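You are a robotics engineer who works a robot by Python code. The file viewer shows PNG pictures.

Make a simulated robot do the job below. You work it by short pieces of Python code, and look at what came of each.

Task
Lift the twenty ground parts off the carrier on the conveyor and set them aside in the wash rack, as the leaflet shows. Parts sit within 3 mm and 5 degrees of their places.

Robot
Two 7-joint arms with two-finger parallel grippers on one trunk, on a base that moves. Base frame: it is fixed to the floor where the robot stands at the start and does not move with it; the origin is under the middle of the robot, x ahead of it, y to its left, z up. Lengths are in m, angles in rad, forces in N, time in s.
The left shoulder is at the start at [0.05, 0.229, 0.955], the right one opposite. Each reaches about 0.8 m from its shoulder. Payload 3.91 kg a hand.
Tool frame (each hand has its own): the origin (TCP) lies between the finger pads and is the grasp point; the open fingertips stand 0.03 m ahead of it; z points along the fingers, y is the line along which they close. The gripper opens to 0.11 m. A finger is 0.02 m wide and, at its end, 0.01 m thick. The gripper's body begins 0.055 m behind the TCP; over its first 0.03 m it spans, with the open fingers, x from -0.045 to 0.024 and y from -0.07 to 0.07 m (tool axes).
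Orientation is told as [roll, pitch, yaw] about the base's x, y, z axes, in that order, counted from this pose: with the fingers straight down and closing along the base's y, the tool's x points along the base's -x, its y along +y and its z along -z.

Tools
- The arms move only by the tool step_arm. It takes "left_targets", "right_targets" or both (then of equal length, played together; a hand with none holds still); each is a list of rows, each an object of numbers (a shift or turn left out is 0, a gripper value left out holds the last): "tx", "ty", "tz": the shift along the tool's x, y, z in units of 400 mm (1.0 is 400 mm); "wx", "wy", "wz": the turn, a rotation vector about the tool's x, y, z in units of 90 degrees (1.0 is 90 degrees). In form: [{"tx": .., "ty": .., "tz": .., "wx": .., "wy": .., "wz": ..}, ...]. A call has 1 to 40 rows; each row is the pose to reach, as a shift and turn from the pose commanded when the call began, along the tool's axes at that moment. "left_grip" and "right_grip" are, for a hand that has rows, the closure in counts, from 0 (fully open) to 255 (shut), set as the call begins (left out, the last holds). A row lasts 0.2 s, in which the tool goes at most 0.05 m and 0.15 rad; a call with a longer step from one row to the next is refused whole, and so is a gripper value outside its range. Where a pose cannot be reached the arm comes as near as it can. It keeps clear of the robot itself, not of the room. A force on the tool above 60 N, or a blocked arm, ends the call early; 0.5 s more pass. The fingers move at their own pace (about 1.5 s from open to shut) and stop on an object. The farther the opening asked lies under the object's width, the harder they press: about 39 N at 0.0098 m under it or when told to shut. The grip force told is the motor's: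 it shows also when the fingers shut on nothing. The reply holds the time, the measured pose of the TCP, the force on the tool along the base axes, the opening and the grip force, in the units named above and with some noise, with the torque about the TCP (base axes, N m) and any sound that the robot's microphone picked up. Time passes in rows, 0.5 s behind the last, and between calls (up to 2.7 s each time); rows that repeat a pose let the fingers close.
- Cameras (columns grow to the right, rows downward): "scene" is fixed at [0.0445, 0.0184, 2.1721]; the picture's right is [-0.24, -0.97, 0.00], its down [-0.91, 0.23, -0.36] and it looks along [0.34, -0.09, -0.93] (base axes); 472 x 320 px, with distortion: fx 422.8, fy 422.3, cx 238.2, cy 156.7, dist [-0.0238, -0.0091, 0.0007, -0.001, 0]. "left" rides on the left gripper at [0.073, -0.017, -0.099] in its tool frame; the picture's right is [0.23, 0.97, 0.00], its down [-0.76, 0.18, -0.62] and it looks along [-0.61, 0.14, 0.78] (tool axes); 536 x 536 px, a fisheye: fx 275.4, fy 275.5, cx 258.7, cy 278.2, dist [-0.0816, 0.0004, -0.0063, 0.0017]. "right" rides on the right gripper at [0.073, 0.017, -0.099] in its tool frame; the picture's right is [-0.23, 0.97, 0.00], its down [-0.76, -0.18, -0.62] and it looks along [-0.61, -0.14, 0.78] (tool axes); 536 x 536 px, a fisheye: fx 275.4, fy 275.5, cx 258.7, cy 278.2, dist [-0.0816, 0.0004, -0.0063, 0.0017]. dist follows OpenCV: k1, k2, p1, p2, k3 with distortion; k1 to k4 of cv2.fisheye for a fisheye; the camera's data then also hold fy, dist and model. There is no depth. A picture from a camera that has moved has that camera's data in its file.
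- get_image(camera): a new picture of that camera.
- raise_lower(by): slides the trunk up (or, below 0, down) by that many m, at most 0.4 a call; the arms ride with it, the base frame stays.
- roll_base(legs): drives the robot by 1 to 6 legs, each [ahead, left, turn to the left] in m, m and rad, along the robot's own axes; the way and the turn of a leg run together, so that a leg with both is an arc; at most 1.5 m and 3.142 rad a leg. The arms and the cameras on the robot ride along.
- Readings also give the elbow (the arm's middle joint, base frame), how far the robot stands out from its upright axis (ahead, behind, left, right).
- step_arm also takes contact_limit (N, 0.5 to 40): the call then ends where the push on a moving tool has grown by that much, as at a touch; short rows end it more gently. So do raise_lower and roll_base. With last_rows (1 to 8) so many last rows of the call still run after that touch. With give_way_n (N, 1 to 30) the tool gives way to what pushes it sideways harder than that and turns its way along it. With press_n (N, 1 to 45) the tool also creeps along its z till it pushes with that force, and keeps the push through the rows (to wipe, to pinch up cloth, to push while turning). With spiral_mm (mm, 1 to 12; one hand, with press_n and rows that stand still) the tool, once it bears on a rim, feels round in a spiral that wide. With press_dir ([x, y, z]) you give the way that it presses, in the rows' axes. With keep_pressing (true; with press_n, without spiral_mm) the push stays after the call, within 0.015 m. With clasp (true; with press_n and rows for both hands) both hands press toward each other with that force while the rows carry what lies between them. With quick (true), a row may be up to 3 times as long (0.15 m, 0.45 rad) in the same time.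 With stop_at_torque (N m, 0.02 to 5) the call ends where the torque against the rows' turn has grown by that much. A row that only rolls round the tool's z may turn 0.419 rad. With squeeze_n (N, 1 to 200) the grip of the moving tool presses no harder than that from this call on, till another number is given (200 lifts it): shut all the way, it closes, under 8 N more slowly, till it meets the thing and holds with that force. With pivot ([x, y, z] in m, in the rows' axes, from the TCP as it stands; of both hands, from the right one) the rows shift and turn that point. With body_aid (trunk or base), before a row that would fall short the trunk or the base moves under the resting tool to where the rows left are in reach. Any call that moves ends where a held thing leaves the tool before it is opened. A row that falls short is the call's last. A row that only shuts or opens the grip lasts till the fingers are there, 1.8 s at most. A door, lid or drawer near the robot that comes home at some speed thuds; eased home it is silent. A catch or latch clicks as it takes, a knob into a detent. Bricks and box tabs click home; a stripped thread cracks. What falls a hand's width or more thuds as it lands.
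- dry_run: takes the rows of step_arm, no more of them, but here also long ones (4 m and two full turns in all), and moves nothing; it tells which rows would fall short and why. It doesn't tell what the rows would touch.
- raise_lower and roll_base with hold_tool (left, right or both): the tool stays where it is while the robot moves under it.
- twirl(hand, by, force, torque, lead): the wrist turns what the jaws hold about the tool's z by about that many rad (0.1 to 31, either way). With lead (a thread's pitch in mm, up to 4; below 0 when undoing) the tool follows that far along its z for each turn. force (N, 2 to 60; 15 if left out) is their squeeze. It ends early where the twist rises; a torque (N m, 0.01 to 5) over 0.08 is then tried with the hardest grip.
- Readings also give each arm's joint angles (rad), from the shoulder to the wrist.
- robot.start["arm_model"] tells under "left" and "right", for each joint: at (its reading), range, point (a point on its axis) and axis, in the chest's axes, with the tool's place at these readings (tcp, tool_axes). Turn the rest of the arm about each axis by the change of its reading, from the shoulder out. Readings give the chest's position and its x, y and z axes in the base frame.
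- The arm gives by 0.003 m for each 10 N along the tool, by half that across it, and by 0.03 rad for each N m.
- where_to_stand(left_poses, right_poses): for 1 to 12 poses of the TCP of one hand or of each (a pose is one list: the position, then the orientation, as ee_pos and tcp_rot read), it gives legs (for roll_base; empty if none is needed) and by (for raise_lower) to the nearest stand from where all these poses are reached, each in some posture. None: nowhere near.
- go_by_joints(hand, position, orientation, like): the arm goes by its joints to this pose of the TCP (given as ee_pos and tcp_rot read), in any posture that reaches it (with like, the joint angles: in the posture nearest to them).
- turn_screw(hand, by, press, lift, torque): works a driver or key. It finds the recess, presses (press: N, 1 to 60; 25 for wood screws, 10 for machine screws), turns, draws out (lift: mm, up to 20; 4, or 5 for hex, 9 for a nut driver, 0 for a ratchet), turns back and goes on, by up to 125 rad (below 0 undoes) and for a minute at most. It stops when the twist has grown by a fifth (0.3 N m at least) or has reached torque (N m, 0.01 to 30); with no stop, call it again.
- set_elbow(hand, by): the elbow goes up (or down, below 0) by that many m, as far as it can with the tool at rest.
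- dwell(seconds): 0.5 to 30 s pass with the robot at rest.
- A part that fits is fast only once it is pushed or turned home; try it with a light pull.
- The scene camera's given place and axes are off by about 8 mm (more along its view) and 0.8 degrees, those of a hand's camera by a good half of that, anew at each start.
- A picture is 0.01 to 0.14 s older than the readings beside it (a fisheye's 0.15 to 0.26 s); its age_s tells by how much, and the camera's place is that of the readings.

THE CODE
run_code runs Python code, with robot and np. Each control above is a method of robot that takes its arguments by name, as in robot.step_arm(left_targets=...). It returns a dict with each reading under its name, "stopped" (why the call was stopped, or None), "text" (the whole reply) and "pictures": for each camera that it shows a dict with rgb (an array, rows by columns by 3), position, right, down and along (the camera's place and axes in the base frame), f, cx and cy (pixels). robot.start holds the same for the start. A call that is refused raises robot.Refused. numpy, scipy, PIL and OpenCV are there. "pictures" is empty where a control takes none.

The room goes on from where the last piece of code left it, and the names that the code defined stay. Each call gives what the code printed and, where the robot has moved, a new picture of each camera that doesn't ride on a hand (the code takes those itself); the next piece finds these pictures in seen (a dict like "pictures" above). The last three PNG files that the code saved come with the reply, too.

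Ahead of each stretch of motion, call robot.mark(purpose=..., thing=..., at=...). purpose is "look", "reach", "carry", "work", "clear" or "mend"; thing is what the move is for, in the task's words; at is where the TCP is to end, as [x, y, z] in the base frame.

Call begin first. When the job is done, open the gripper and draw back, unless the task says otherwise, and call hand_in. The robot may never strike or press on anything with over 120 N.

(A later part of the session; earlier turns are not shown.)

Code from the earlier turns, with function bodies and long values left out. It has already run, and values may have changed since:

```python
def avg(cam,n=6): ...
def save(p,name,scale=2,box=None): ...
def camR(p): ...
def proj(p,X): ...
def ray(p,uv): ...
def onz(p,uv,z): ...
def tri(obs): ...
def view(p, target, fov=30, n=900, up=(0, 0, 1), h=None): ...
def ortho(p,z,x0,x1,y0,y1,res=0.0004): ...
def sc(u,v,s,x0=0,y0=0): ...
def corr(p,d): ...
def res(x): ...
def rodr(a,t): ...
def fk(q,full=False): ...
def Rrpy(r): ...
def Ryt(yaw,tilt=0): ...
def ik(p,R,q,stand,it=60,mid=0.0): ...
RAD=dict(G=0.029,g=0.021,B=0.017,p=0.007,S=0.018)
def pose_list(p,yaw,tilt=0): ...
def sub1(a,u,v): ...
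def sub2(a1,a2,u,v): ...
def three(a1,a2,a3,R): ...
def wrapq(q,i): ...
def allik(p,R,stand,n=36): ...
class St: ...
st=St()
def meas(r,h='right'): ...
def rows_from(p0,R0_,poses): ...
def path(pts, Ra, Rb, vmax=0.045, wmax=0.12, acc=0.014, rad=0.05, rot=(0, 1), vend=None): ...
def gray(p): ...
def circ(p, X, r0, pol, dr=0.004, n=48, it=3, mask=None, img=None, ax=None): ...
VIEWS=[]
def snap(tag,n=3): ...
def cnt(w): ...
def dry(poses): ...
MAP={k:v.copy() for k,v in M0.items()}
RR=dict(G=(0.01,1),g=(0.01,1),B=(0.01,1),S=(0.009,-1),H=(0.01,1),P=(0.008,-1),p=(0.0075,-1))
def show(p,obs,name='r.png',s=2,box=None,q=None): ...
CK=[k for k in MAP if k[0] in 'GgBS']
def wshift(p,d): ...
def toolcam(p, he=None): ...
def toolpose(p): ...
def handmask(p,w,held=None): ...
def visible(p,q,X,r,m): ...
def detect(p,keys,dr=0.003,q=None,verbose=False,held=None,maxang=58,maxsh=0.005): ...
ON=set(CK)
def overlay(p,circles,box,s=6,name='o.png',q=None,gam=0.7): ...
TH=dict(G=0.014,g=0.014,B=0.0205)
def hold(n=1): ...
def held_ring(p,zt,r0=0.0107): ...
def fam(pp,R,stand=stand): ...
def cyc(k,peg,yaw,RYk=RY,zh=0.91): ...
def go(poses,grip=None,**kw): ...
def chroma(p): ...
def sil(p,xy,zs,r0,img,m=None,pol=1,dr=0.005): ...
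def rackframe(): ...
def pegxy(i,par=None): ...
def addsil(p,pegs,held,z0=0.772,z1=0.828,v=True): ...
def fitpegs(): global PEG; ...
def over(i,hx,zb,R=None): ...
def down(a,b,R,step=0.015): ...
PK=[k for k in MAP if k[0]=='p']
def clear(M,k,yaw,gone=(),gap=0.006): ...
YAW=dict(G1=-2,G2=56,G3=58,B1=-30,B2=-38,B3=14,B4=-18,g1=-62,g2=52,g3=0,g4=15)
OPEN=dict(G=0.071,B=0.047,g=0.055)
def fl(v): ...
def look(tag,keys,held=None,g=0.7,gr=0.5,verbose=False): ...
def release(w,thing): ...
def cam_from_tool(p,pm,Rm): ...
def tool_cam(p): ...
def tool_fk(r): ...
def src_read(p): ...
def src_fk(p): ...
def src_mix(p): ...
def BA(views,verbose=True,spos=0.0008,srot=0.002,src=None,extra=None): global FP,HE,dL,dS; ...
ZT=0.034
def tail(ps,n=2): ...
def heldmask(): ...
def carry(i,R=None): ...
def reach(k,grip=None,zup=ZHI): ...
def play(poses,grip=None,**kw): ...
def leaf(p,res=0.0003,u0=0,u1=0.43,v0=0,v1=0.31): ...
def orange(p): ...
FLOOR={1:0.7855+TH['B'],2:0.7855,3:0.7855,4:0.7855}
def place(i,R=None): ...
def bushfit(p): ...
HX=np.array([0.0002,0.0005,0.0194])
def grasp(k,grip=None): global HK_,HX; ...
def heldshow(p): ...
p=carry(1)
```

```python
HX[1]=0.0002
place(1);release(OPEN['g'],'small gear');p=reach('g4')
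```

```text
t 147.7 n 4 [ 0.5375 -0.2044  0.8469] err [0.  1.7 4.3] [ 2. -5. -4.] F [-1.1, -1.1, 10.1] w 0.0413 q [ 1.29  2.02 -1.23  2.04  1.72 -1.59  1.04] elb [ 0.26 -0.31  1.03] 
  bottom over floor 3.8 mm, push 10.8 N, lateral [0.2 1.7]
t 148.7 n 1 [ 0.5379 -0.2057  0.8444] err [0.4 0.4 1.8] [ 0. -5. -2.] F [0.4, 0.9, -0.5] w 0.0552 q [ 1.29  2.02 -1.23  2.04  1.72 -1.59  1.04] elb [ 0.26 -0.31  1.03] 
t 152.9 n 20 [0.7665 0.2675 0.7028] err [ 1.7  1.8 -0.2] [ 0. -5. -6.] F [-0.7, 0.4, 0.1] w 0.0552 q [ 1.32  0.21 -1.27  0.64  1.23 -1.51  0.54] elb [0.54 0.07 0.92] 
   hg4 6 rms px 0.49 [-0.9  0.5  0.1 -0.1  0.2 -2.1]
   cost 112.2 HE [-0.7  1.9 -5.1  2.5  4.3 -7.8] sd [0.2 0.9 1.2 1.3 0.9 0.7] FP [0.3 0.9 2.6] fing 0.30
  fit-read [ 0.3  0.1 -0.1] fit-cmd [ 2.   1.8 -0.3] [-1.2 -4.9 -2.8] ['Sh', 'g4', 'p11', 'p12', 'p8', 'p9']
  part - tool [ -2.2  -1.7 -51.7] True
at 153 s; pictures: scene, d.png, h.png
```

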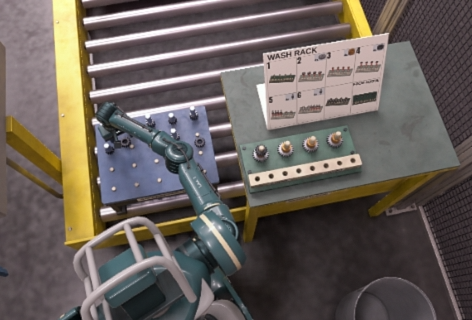

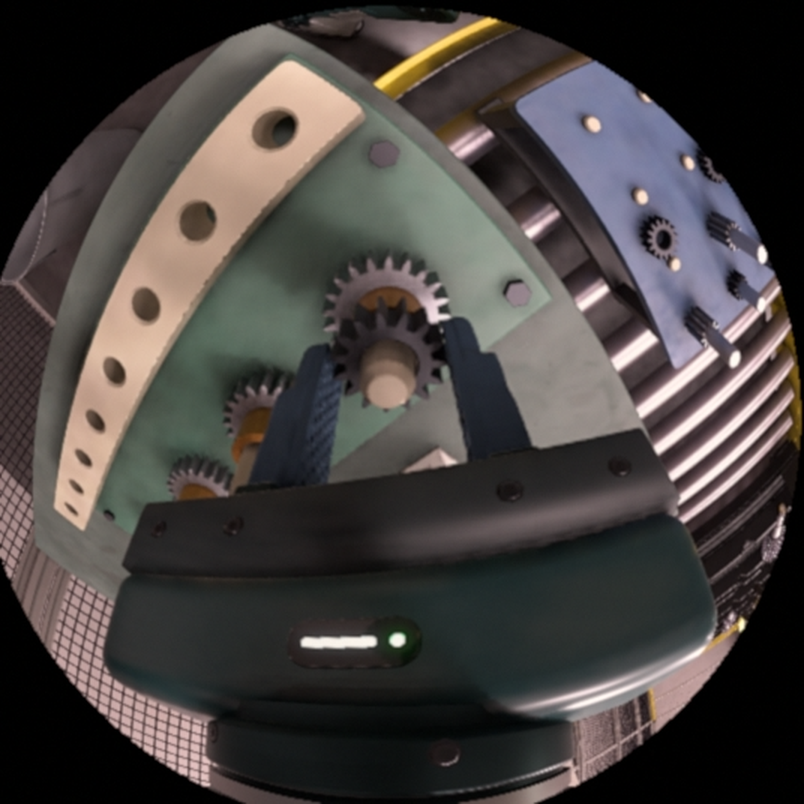

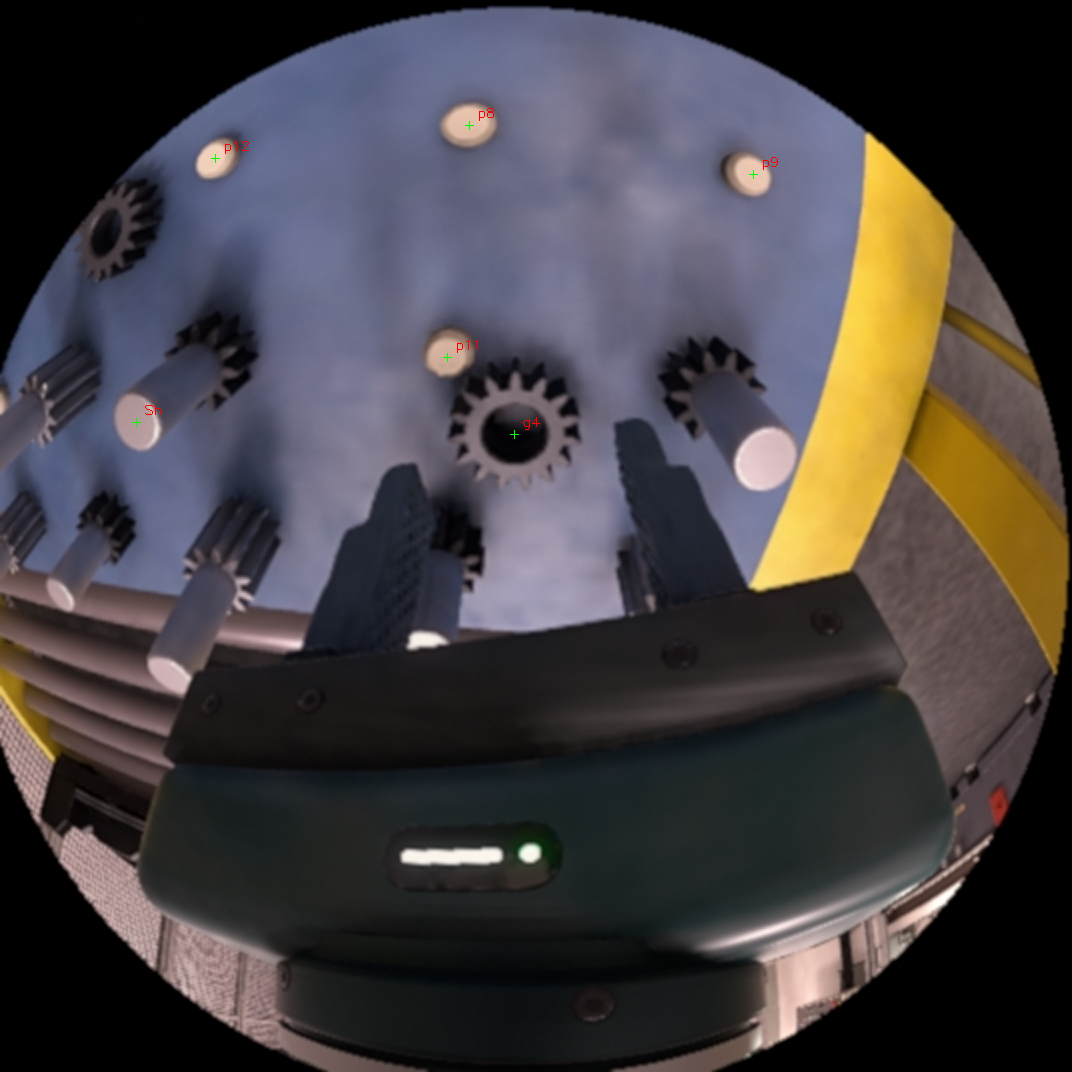

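```python
for i in (2,3,4): FLOOR[i]+=0.0018
grasp('g4');p=carry(2);heldshow(p)
```

```text
t 154.6 n 3 [0.7654 0.2637 0.6725] err [ 0.9 -2.1 -0.5] [ 2.  5. -5.] F [0.3, -0.3, -0.3] w 0.0552 q [ 1.27  0.19 -1.27  0.59  1.21 -1.46  0.51] elb [0.54 0.07 0.9 ] 
t 155.5 n 3 [0.7654 0.2637 0.6724] err [ 0.9 -2.1 -0.6] [ 2.  5. -5.] F [-0.4, 0.9, -0.3] w 0.0412 q [ 1.27  0.19 -1.27  0.59  1.21 -1.46  0.51] elb [0.54 0.07 0.9 ] 
   gg4 3 rms px 0.20 [ 1.  -0.4  0.4  0.5  1.1  0.1]
   cost 113.9 HE [-0.7  1.9 -5.1  2.4  4.2 -7.7] sd [0.2 0.9 1.2 1.3 0.9 0.7] FP [0.3 0.9 2.6] fing 0.30
  held [-0.4 -0.1 20.8] r 0.0107 rms 0.00013 n 0.90 w 0.0412 39.1 predicted [-0.4  0.4 20.8]
t 160.0 n 22 [ 0.5316 -0.2966  0.8862] err [ 0.7 -2.1 -1.6] [-0.  1.  2.] F [0.8, -0.1, -0.2] w 0.0412 q [ 1.34  2.08 -1.18  1.78  1.72 -1.74  0.73] elb [ 0.24 -0.31  1.03] 
   cg4 8 rms px 0.07 [ 0.3 -0.5 -0.2  0.8  0.6  0. ]
   cost 115.0 HE [-0.7  1.9 -5.1  2.5  4.3 -7.7] sd [0.2 0.9 1.2 1.3 0.9 0.7] FP [0.3 0.9 2.6] fing 0.30
  fit-read [-0.   1.2  0.2] fit-cmd [ 0.7 -0.9 -1.4] [0.4 2.4 2.6] ['H2', 'H3', 'H4', 'H5', 'H6', 'H7', 'H8', 'g3']
  held now [-0.3  0.7  0. ] r 0.0103 bore-peg [ 0.6 -0.9] gap 10.6
at 160 s; pictures: scene, g.png, r.png, o1.png
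```

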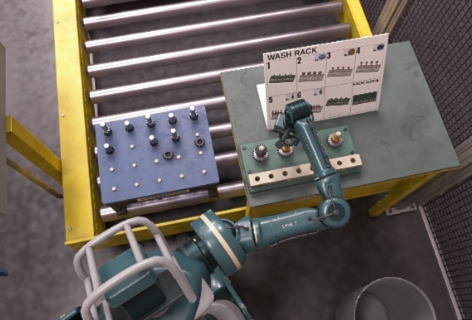

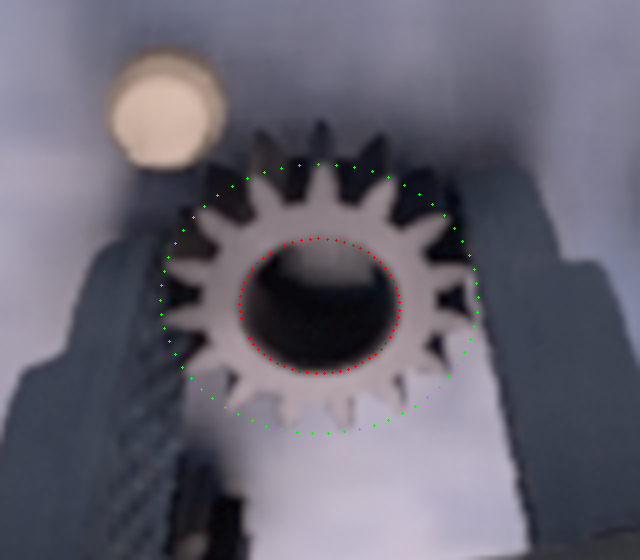

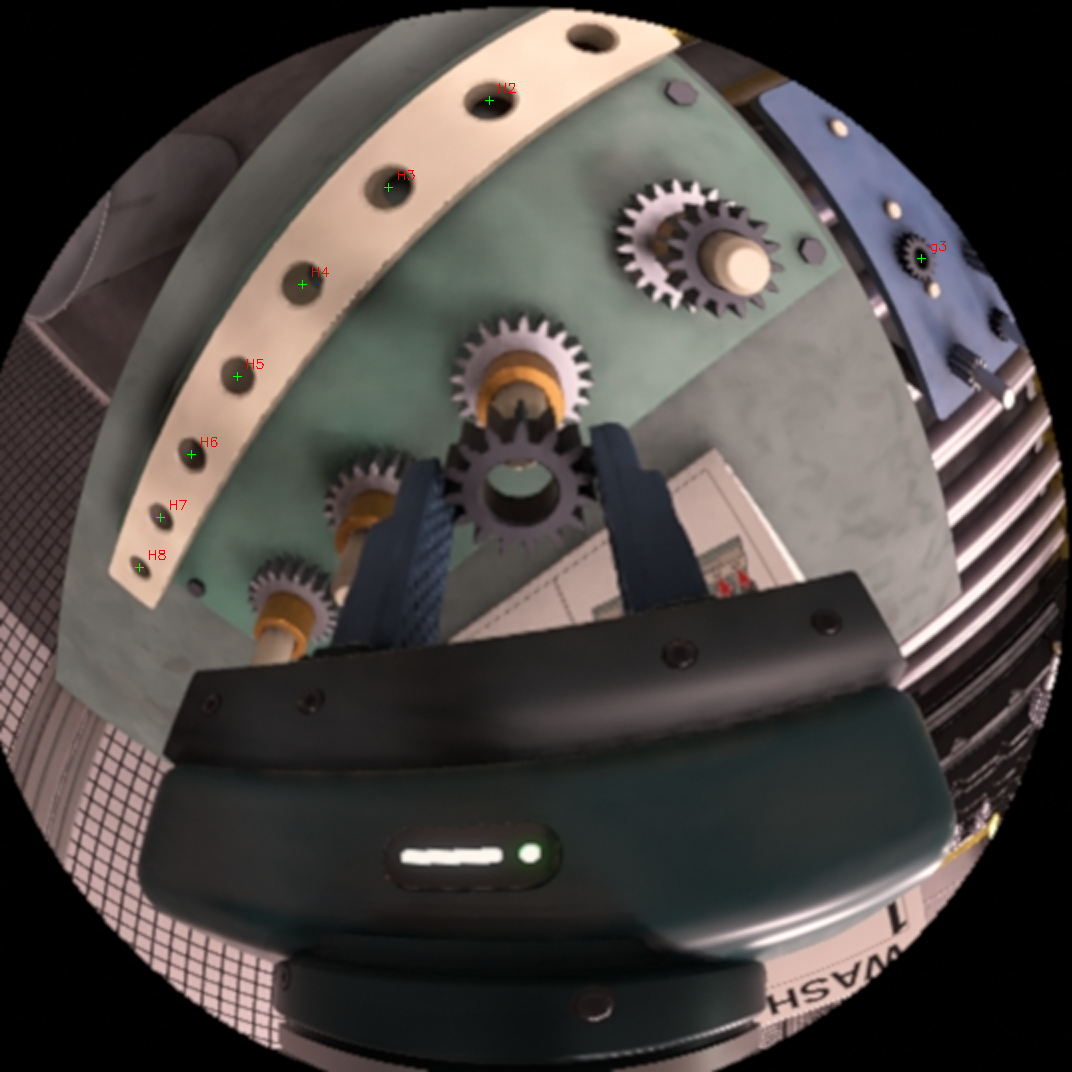

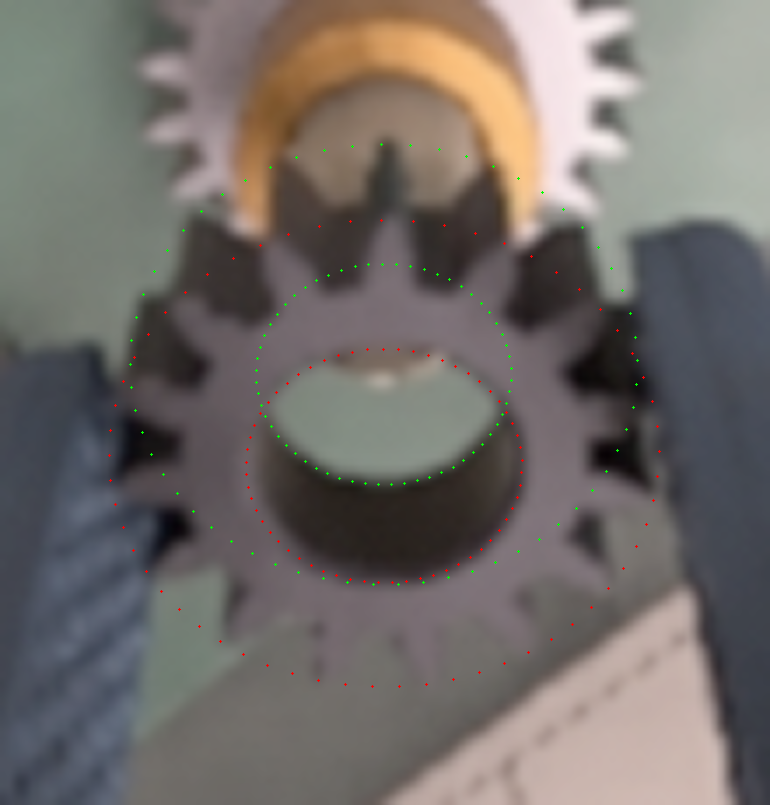

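```python
gone=[k for k in CK if k not in ON]
print([(y,round(clear(MAP,'g2',y,gone,gap=0.0065)[0]*1000)) for y in range(40,101,6)])
YAW['g2']=88
place(2);release(OPEN['g'],'small gear');reach('g2');grasp('g2');p=carry(3);heldshow(p)
```

```text
[(40, 5), (46, 5), (52, 6), (58, 6), (64, 5), (70, 5), (76, 6), (82, 8), (88, 12), (94, 17), (100, 15)]
t 162.2 n 4 [ 0.5299 -0.2952  0.8447] err [-1.  -0.7  1.1] [-0.  1.  2.] F [-0.7, 0.1, -1.1] w 0.0412 q [ 1.38  2.09 -1.34  1.82  1.68 -1.61  0.74] elb [ 0.23 -0.31  1.02] 
  bottom over floor 0.6 mm, push -0.9 N, lateral [-1.  -0.7]
t 162.8 n 1 [ 0.5299 -0.2953  0.8449] err [-1.  -0.8  1.3] [-0.  1.  2.] F [-0.3, 0.2, -0.3] w 0.0553 q [ 1.38  2.09 -1.34  1.82  1.68 -1.61  0.74] elb [ 0.23 -0.31  1.02] 
t 168.5 n 28 [0.6729 0.1166 0.7033] err [1.8 0.6 0.4] [-2. -4. -3.] F [0.6, -0.2, 0.7] w 0.0553 q [ 1.11  0.88 -1.22  1.63  1.28 -1.57 -0.44] elb [ 0.52 -0.14  0.9 ] 
   hg2 10 rms px 0.40 [ 0.2  0.1 -0.5  0.4 -0.9  1.4]
   cost 120.3 HE [-0.7  2.  -5.1  2.7  4.1 -7.7] sd [0.2 0.9 1.2 1.2 0.9 0.7] FP [0.3 0.9 2.6] fing 0.30
  fit-read [-1.5  0.4  0.8] fit-cmd [0.3 1.  1.2] [-2.5 -2.4 -3.7] ['Sb', 'Sg', 'g2', 'g3', 'p10', 'p12', 'p2', 'p3', 'p6', 'p7']
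  part - tool [ -0.4  -1.  -53.1] True
t 170.2 n 3 [0.6699 0.1156 0.6731] err [-1.1 -0.4  0.2] [-2. -4. -3.] F [0.3, 0.3, -0.5] w 0.0553 q [ 1.06  0.87 -1.24  1.6   1.24 -1.51 -0.46] elb [ 0.51 -0.14  0.89] 
t 171.4 n 3 [0.6704 0.1154 0.6728] err [-0.6 -0.6 -0.1] [ 3.  7. -4.] F [0.1, -0.3, -0.4] w 0.0411 q [ 1.06  0.87 -1.24  1.59  1.25 -1.51 -0.46] elb [ 0.51 -0.14  0.89] 
   gg2 3 rms px 0.23 [-0.2 -0.3 -0.3 -0.4 -0.2  1.5]
   cost 121.4 HE [-0.7  1.9 -5.2  2.5  4.1 -7.6] sd [0.2 0.9 1.2 1.1 0.9 0.7] FP [0.3 0.9 2.7] fing 0.30
  held [-1.3 -0.6 21.2] r 0.0105 rms 0.00051 n 0.90 w 0.0411 38.4 predicted [-0.7 -0.6 21.2]
t 177.1 n 28 [ 0.5246 -0.3847  0.8866] err [-0.4 -1.5 -1.6] [-3.  7.  1.] F [0.8, 0.1, -0.9] w 0.0411 q [ 1.26  2.09 -1.18  1.47  1.71 -1.71  0.43] elb [ 0.24 -0.31  1.03] 
   cg2 5 rms px 0.07 [ 0.2  0.1 -0.7  0.4 -0.4  0.5]
   cost 122.5 HE [-0.7  2.  -5.2  2.6  4.2 -7.6] sd [0.2 0.9 1.2 1.1 0.9 0.7] FP [0.3 0.9 2.7] fing 0.30
  fit-read [-0.1  0.2  0.4] fit-cmd [-0.5 -1.3 -1.2] [-1.6  6.4  0.7] ['H4', 'H5', 'H6', 'H7', 'H8']
  held now [-0.   1.2  0. ] r 0.0104 bore-peg [-0.7 -1.3] gap 10.8
at 177 s; pictures: scene, g.png, r.png, o1.png
```

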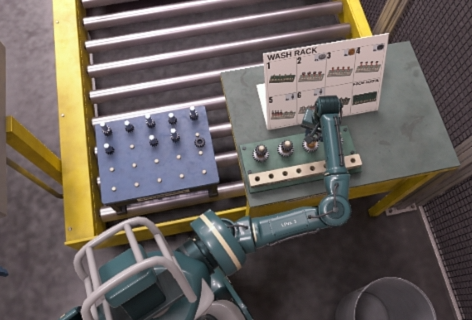

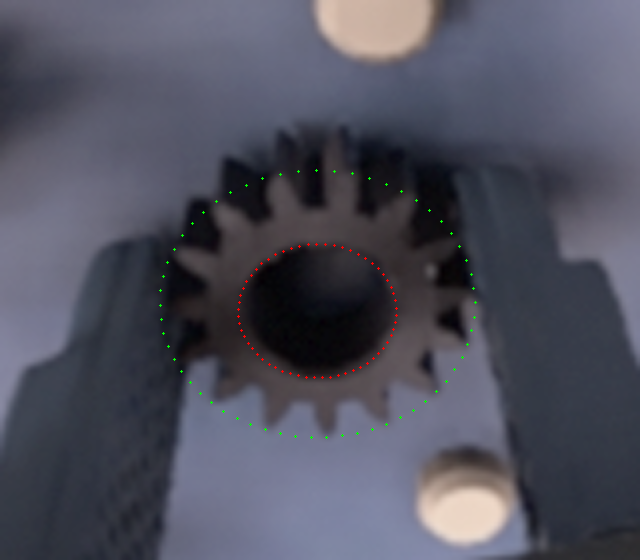

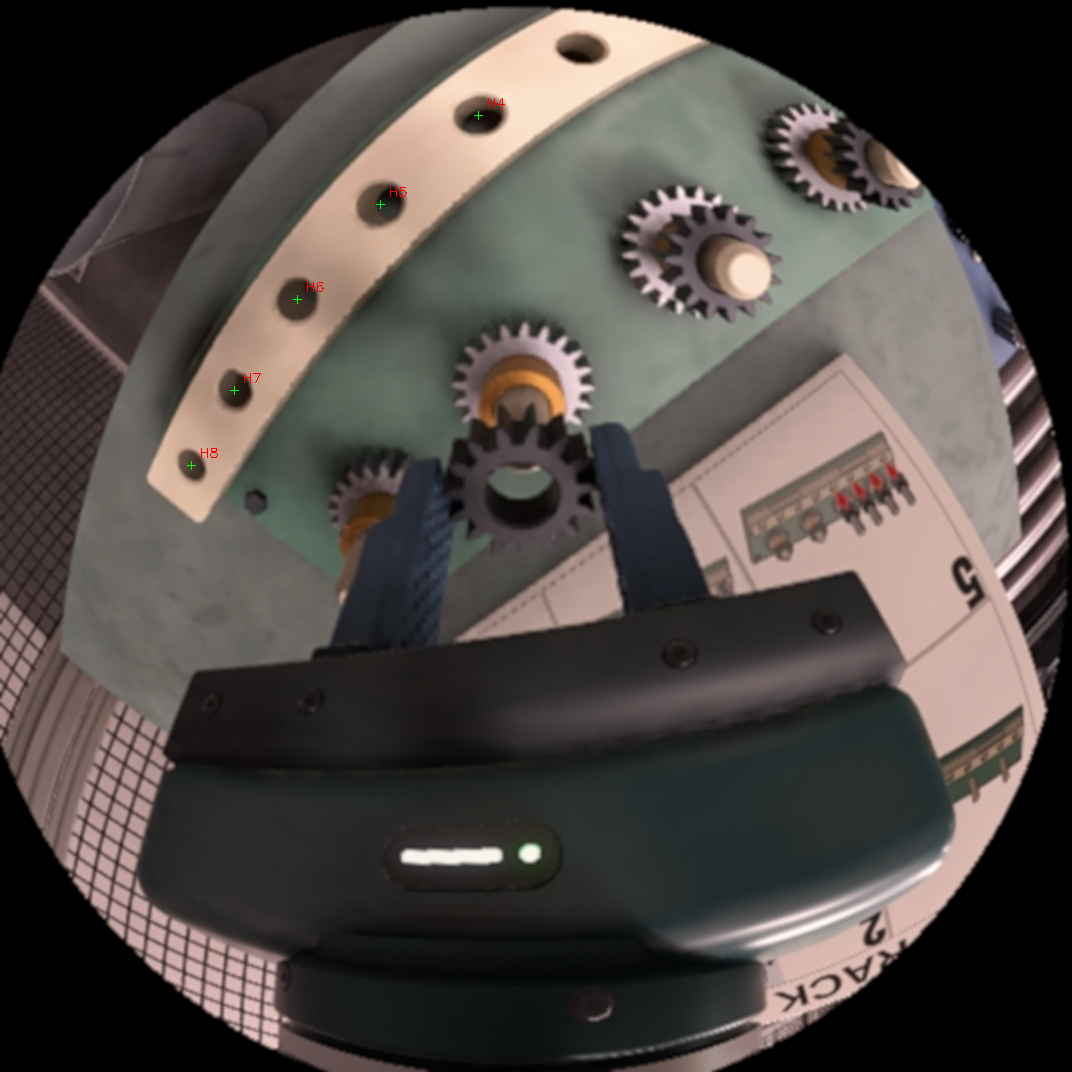

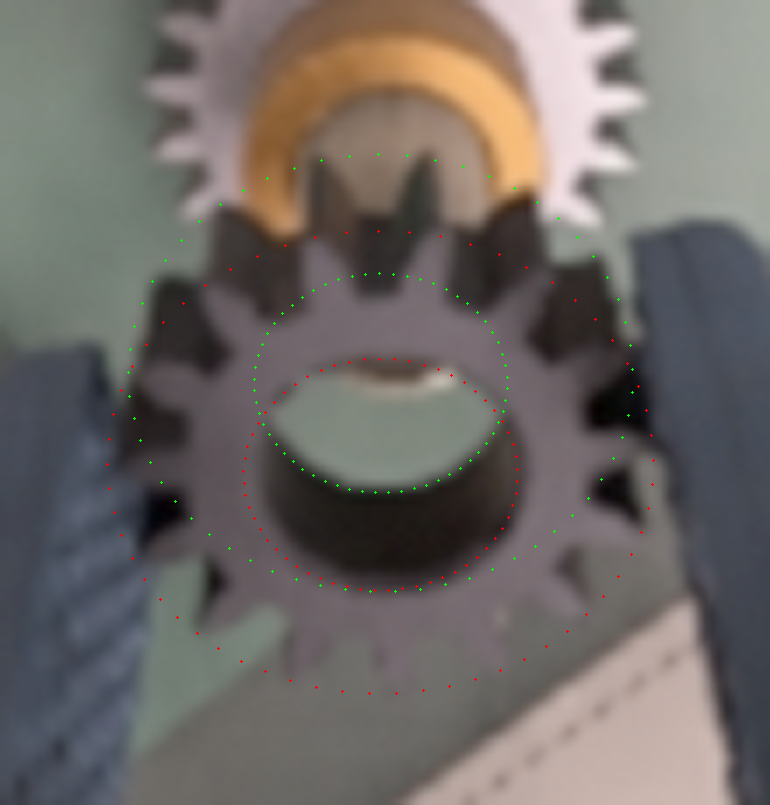

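```python
HX[1]=0.0003
place(3);release(OPEN['g'],'small gear');reach('g3');grasp('g3');p=carry(4);heldshow(p)
```

```text
t 179.2 n 4 [ 0.5254 -0.3843  0.8442] err [ 0.9 -0.4  0.2] [ 5. -6. -0.] F [-0.1, 0.4, -0.8] w 0.0411 q [ 1.28  2.1  -1.32  1.51  1.72 -1.57  0.43] elb [ 0.23 -0.31  1.03] 
  bottom over floor -0.3 mm, push 0.1 N, lateral [ 1.  -0.3]
t 179.7 n 1 [ 0.5254 -0.3844  0.8443] err [ 0.9 -0.5  0.3] [ 5. -6. -0.] F [-0.1, 0.1, 0.8] w 0.0552 q [ 1.28  2.1  -1.32  1.51  1.72 -1.57  0.43] elb [ 0.23 -0.31  1.03] 
t 183.6 n 19 [ 0.6933 -0.0119  0.703 ] err [ 2.5  0.5 -0. ] [ 6. -1. -7.] F [0.8, -0.2, 0.2] w 0.0552 q [ 0.99  1.15 -1.11  1.6   1.35 -1.5   0.8 ] elb [ 0.47 -0.21  0.92] 
   hg3 6 rms px 0.34 [-0.2  0.3  0.6 -0.6  0.4 -1.4]
   cost 125.3 HE [-0.7  2.  -5.2  2.6  4.2 -7.6] sd [0.2 0.9 1.2 1.1 0.9 0.7] FP [0.3 0.9 2.6] fing 0.30
  fit-read [ 0.1 -0.2 -0.8] fit-cmd [ 2.6  0.3 -0.8] [ 4.9 -1.1 -3.9] ['g3', 'p1', 'p10', 'p12', 'p6', 'p7']
  part - tool [ -2.7  -0.3 -51.2] True
t 185.3 n 3 [ 0.6917 -0.012   0.6744] err [0.9 0.5 1.4] [ 5. -2.  4.] F [-0.2, 0.3, 0.1] w 0.0552 q [ 0.94  1.14 -1.12  1.58  1.32 -1.44  0.78] elb [ 0.47 -0.21  0.91] 
t 186.2 n 3 [ 0.6913 -0.0124  0.6743] err [0.5 0.1 1.3] [ 5. -2.  4.] F [0.7, 0.3, -0.1] w 0.0411 q [ 0.94  1.14 -1.12  1.58  1.32 -1.44  0.78] elb [ 0.47 -0.21  0.91] 
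   gg3 2 rms px 0.16 [-1.  -0.1  0.2 -0.  -0.6 -0.7]
   cost 126.5 HE [-0.7  2.  -5.2  2.5  4.2 -7.7] sd [0.2 0.9 1.2 1.1 0.9 0.7] FP [0.3 0.9 2.6] fing 0.30
  held [-0.5 -0.1 22.5] r 0.0106 rms 0.00013 n 0.90 w 0.0411 38.9 predicted [-0.2  0.6 22.5]
t 190.3 n 20 [ 0.5187 -0.4736  0.8904] err [-1.4  0.1  0.9] [ 1. -3.  4.] F [-0.3, 0.1, -0.1] w 0.0411 q [ 1.19  1.98 -1.13  1.04  1.65 -1.73  0.09] elb [ 0.27 -0.31  1.03] 
   cg3 4 rms px 0.08 [ 0.1 -0.1 -0.5  0.2 -0.5  0.2]
   cost 127.3 HE [-0.7  2.  -5.2  2.6  4.3 -7.7] sd [0.2 0.9 1.2 1.1 0.8 0.7] FP [0.3 0.9 2.6] fing 0.30
  fit-read [-0.2  0.4  0.9] fit-cmd [-1.6  0.6  1.7] [ 0.2 -1.2  4.4] ['H5', 'H6', 'H7', 'H8']
  held now [-0.2  0.6  0. ] r 0.0104 bore-peg [-1.6  0.6] gap 13.7
at 190 s; pictures: scene, g.png, r.png, o1.png
```

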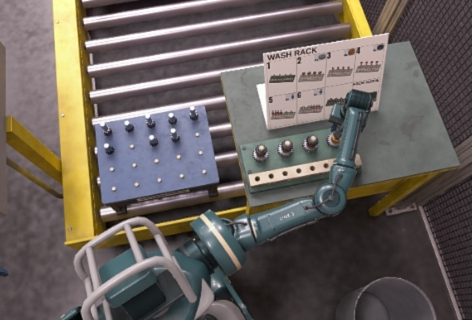

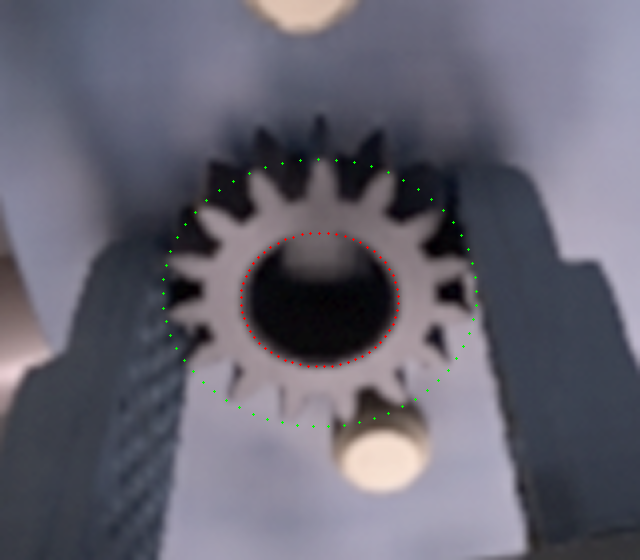

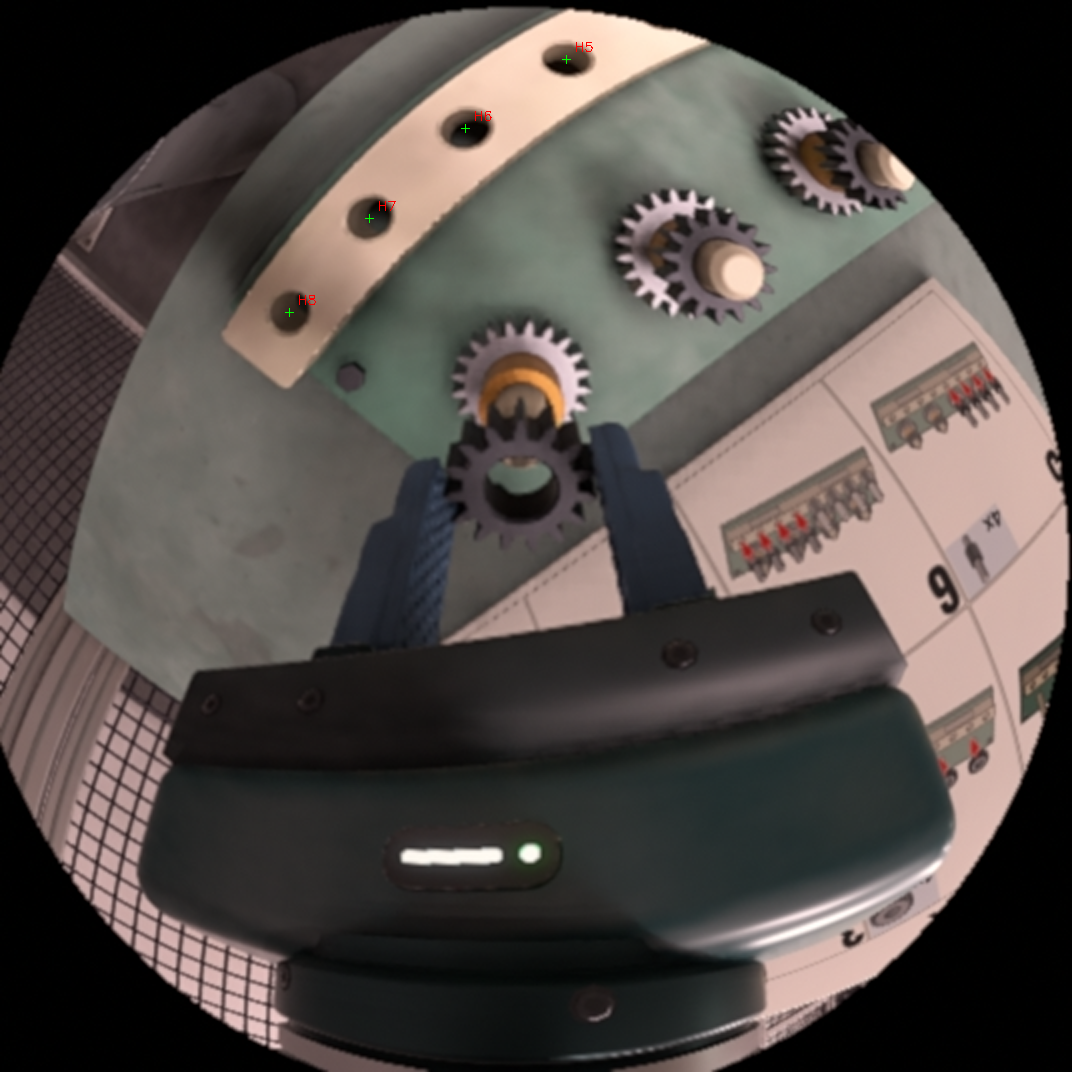

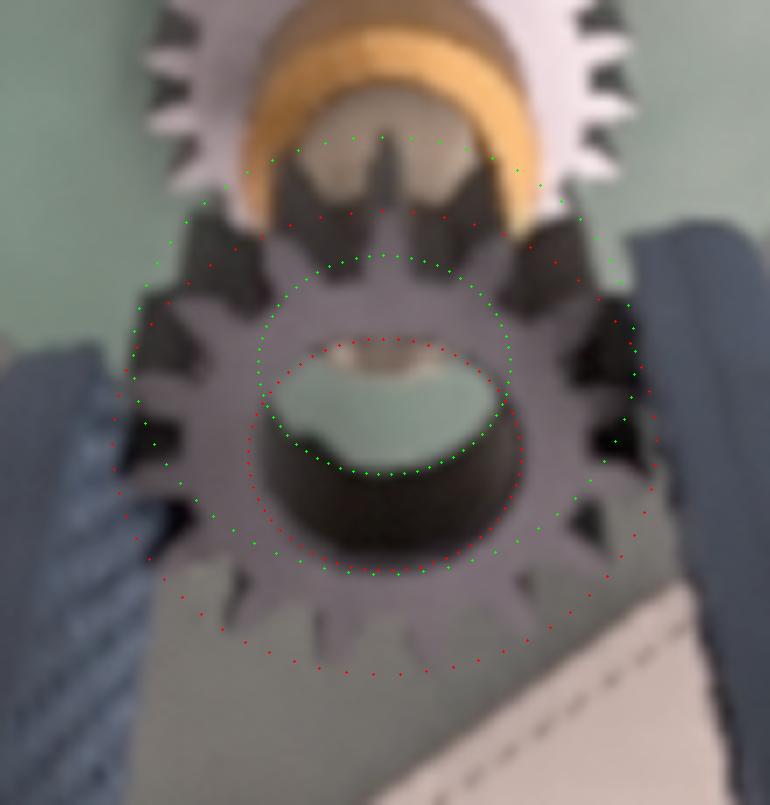

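```python
place(4)
V_={v['tag']:v for v in VIEWS};SK=['Sa','Sb','Sf','Se','Sg','Sh','Sd','Sc'];LONG=SK[:4]
RR['S']=(0.009,-1)
for t in ('hG3','hG2','hB3','hg4','hg2','hg1','hg3','hB4','gg2','gg4','gg1'):
    v=V_[t];o={}
    m=handmask(v,v['r']['right_width'],[(0.023,0.012,0.036)] if t[0]=='g' else None)
    for k in SK:
        d=MAP[k]-v['fit']['position']
        if np.degrees(np.arctan2(np.hypot(*d[:2]),-d[2]))>58 or not visible(v,v['fit'],MAP[k],0.0095,m): continue
        c=circ(v['fit'],MAP[k],0.009,-1,dr=0.004)
        if c: print(t,k,np.round((c['X']-MAP[k])*1000,1),'r %.4f rms %.4f n %.2f'%(c['r'],c['rms'],c['n']),k in v['obs'])
for k in SK: print(k,MAP[k])
zc=MAP['g3'][2]-0.0145;print(zc)
def shaftc(k):
    L=0.040 if k in LONG else 0.014;xy=MAP[k][:2]
    return [(MAP[k],0.009,(255,0,0)),(np.r_[xy,zc+L],0.009,(255,255,0)),(np.r_[xy,zc+L],0.0165,(0,255,0)),(np.r_[xy,zc],0.0165,(0,0,255))]
overlay(V_['hB3'],shaftc('Sb')+shaftc('Sh'),(335,155,505,285),7,name='o1.png')
overlay(V_['hg4'],shaftc('Sc')+shaftc('Sh')+shaftc('Sf'),(45,140,415,360),3,name='o2.png')
```

```text
t 192.5 n 4 [ 0.5194 -0.4742  0.8461] err [-0.7 -0.4  0.8] [ 3. -5.  4.] F [-0.1, -0.5, 3.0] w 0.0411 q [ 1.25  1.99 -1.31  1.07  1.7  -1.6   0.1 ] elb [ 0.27 -0.31  1.02] 
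  bottom over floor 0.3 mm, push 3.1 N, lateral [-0.6 -0.4]
hG3 Sh [-0.1  0.   0. ] r 0.0091 rms 0.0002 n 1.00 True
hB3 Sb [ 0. -0.  0.] r 0.0092 rms 0.0001 n 1.00 True
hB3 Sh [0.1 0.1 0. ] r 0.0096 rms 0.0003 n 1.00 True
hg4 Sh [ 0. -0.  0.] r 0.0092 rms 0.0002 n 1.00 True
hg4 Sc [-0.3  0.3  0. ] r 0.0091 rms 0.0001 n 1.00 False
hg2 Sb [ 0. -0.  0.] r 0.0090 rms 0.0002 n 1.00 True
hg2 Sg [-0. -0.  0.] r 0.0093 rms 0.0002 n 1.00 True
gg2 Sb [-0.  0.  0.] r 0.0091 rms 0.0002 n 1.00 True
gg4 Sh [-0.  -0.1  0. ] r 0.0092 rms 0.0003 n 1.00 True
Sa [ 0.804  -0.0143  0.718 ]
Sb [0.731  0.0745 0.7181]
Sf [0.8139 0.1551 0.7181]
Se [0.8246 0.3249 0.7181]
Sg [0.809  0.0701 0.6927]
Sh [0.736  0.1594 0.6929]
Sd [0.8192 0.2396 0.6927]
Sc [0.7464 0.3289 0.6927]
0.6365518038720275
at 192 s; pictures: scene, d.png, o1.png, o2.png
```

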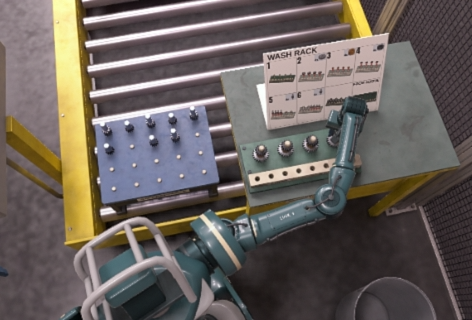

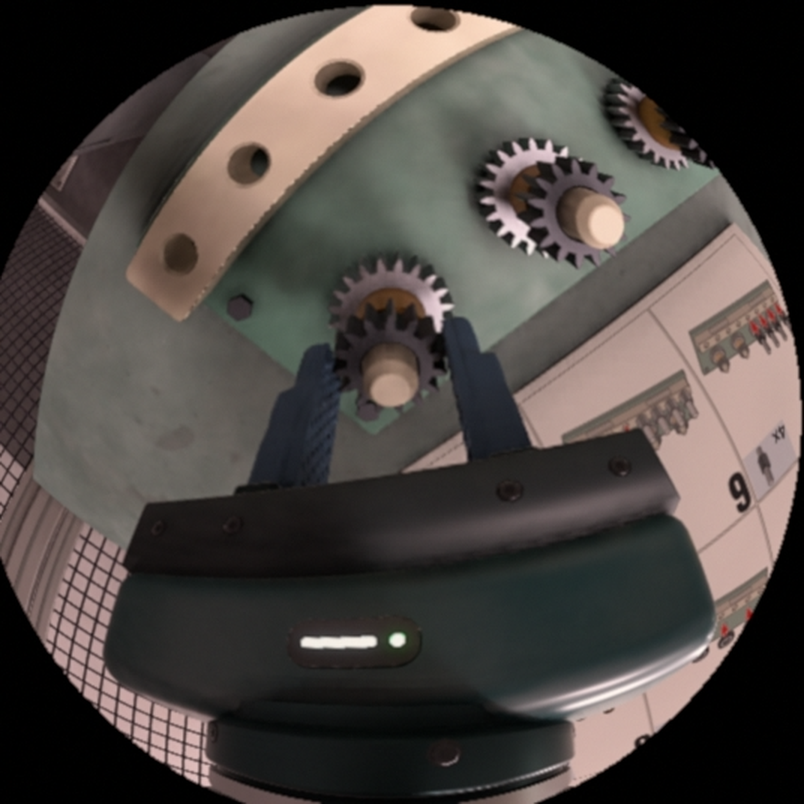

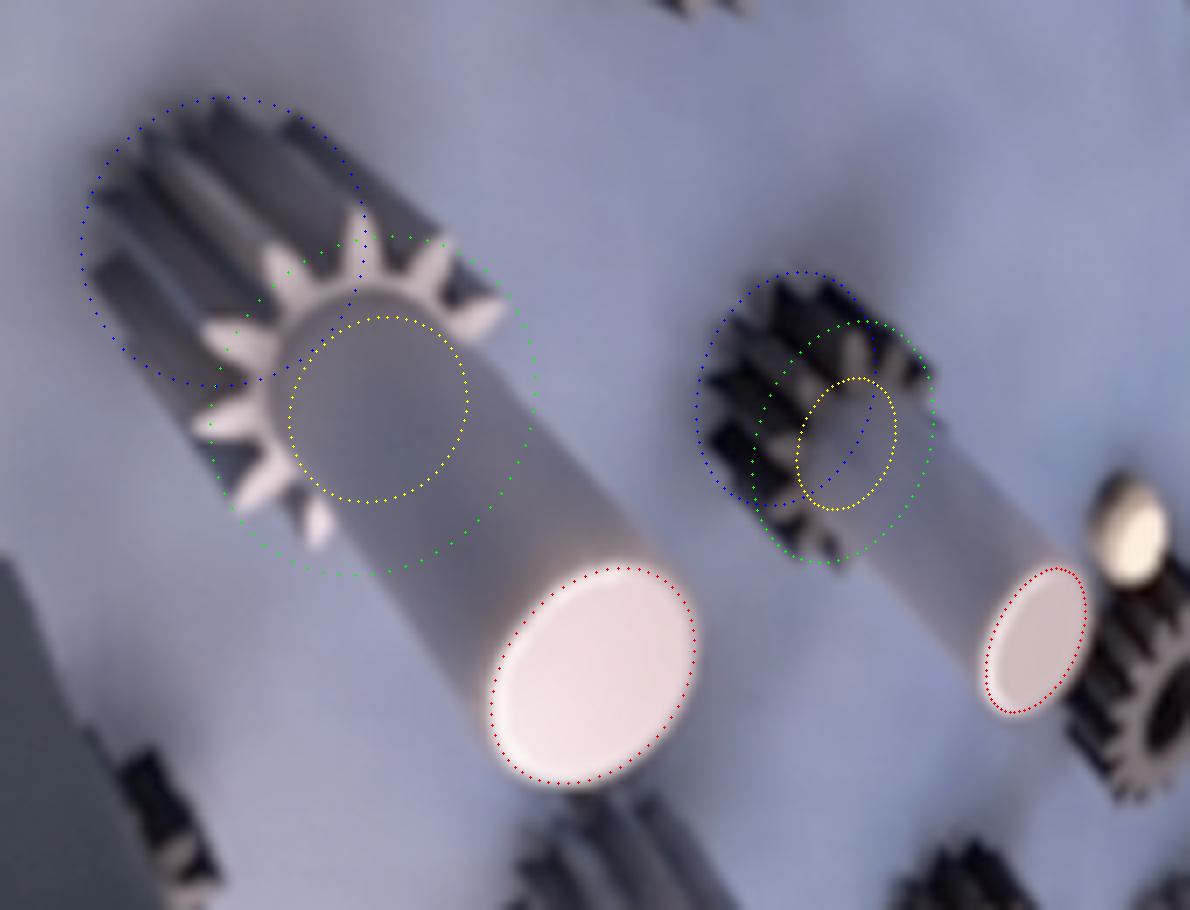

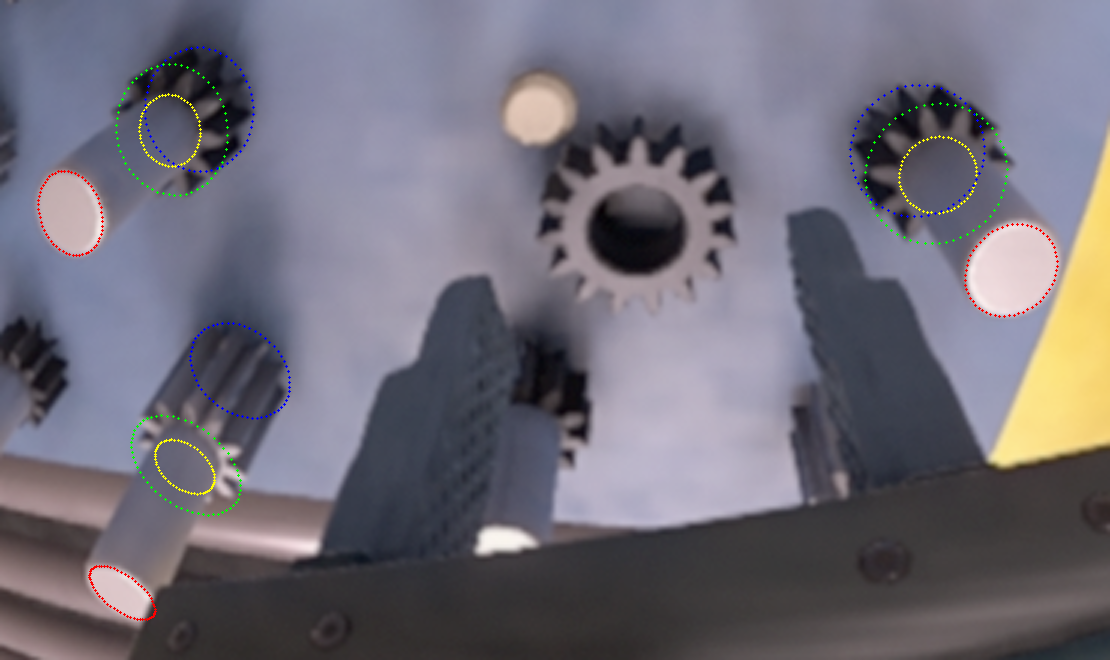

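```python
GP=np.array([0,0,0.018]);DEP=0.016
SL={k:(0.0815 if k in LONG else 0.056) for k in SK};LJ=0.027;ZB=MAP['H4'][2];print(ZB)
def tcp_for(xy,zg,R): return np.r_[xy[:2],zg]-R@GP
def route(k,h,tilt,y0,y1,via):
    Ra,Rb=Ryt(y0,tilt),Ryt(y1,tilt);c=MAP[k];H=MAP['H%d'%h];zg=ZB+SL[k]-DEP
    out=[(tcp_for(c,c[2]+0.06,Ra),Ra),(tcp_for(c,c[2]-DEP,Ra),Ra),(tcp_for(c,c[2]+0.09,Ra),Ra)]
    for (x,y,zb,f) in via:
        R=Ryt(y0+(y1-y0)*f,tilt);out.append((tcp_for((x,y),zb+LJ+SL[k]-DEP,R),R))
    out+=[(tcp_for(H,zg+LJ+0.012,Rb),Rb),(tcp_for(H,zg,Rb),Rb),(tcp_for(H,zg+0.06,Rb),Rb)]
    return out
pre=[(np.r_[st.p[:2],0.905],st.R),(np.array([0.565,-0.10,0.897]),Ryt(0,5))]
tests=dict(Se=('Se',4,22,28,-40,[(0.58,-0.08,0.85,0.2),(0.53,-0.21,0.856,0.6),(0.47,-0.29,0.84,0.95)]),
 Se2=('Se',4,22,28,-40,[(0.56,-0.05,0.80,0.2),(0.49,-0.16,0.812,0.6),(0.46,-0.25,0.812,0.95)]),
 Sf=('Sf',3,0,10,-45,[(0.55,-0.04,0.79,0.4),(0.47,-0.15,0.812,0.8)]),
 Sf12=('Sf',3,12,15,-45,[(0.55,-0.04,0.79,0.4),(0.47,-0.16,0.812,0.8)]),
 Sb=('Sb',2,0,0,-45,[(0.55,-0.04,0.79,0.4),(0.47,-0.14,0.812,0.8)]),
 Sa=('Sa',1,0,0,-45,[(0.55,-0.06,0.79,0.4),(0.48,-0.13,0.812,0.8)]),
 Sd=('Sd',8,15,22,-45,[(0.58,-0.08,0.85,0.2),(0.53,-0.21,0.856,0.5),(0.50,-0.40,0.856,0.9)]),
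 Sh=('Sh',5,15,15,-45,[(0.58,-0.08,0.85,0.2),(0.53,-0.21,0.856,0.5),(0.49,-0.35,0.856,0.9)]))
for n,a in tests.items(): print(n,dry(pre+route(*a)))
```

```text
0.8000027898233504
Se every row is in reach
Se2 every row is in reach
Sf every row is in reach
Sf12 every row is in reach
Sb every row is in reach
Sa every row is in reach
Sd every row is in reach
Sh every row is in reach
at 192 s; pictures: scene
```

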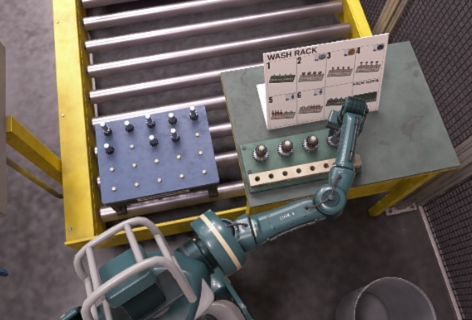

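```python
OPEN['S']=0.036
SP=dict(Se=(4,22,28,-40),Sf=(3,12,15,-45),Sb=(2,0,0,-45),Sa=(1,0,0,-45),Sd=(8,15,22,-45),Sc=(7,15,30,-45),Sh=(6,15,15,-45),Sg=(5,15,10,-45))
def sname(k): return 'long pinion shaft' if k in LONG else 'short pinion shaft'
def reachS(k,via,rad,grip=None):
    h,tilt,y0,y1=SP[k];c=MAP[k];R=Ryt(y0,tilt);hov=tcp_for(c,c[2]+0.034,R)
    pts=[st.p]+via+[np.r_[hov[:2],0.815],hov]
    robot.mark(purpose='reach',thing=sname(k),at=fl(tcp_for(c,c[2]-DEP,R)))
    go(tail(path(pts,st.R,R,rad=rad+[0.04],rot=(0.2,0.85))),grip)
    p=look('h'+k,sorted(ON)+PK);tp,tR=toolpose(p)
    print('  top - grasp point',np.round((MAP[k]-tp-tR@GP)*1000,1),k in p['obs']);show(p,p['obs'],s=2,name='h.png')
    return p
release(OPEN['g'],'small gear')
p=reachS('Se',[np.r_[st.p[:2],0.909],(0.57,-0.10,0.897)],[0.022,0.1])
```

```text
t 193.0 n 1 [ 0.5197 -0.4745  0.8459] err [-0.4 -0.7  0.6] [ 3. -5.  4.] F [-0.4, 0.3, 0.2] w 0.055 q [ 1.25  1.99 -1.31  1.07  1.7  -1.6   0.1 ] elb [ 0.26 -0.31  1.02] 
t 198.5 n 27 [0.8193 0.3197 0.7693] err [ 0.7 -2.1  0.5] [ 2.  1. -6.] F [-0.9, 1.1, 0.1] w 0.055 q [ 1.38  0.2  -1.18  0.71  1.04 -1.29  0.39] elb [0.54 0.07 0.93] 
   hSe 4 rms px 0.17 [-0.6  0.1 -0.4  0.2 -0.4 -0.7]
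   cost 129.0 HE [-0.7  2.3 -5.6  2.6  4.3 -7.8] sd [0.2 0.8 1.  1.1 0.8 0.7] FP [0.3 0.9 2.2] fing 0.30
  fit-read [-1.  -0.3  1.2] fit-cmd [-0.3 -2.3  1.8] [ 1.5  1.4 -4.2] ['Sc', 'Sd', 'Se', 'p11']
  top - grasp point [  0.2   2.  -35.4] True
at 199 s; pictures: scene, h.png
```

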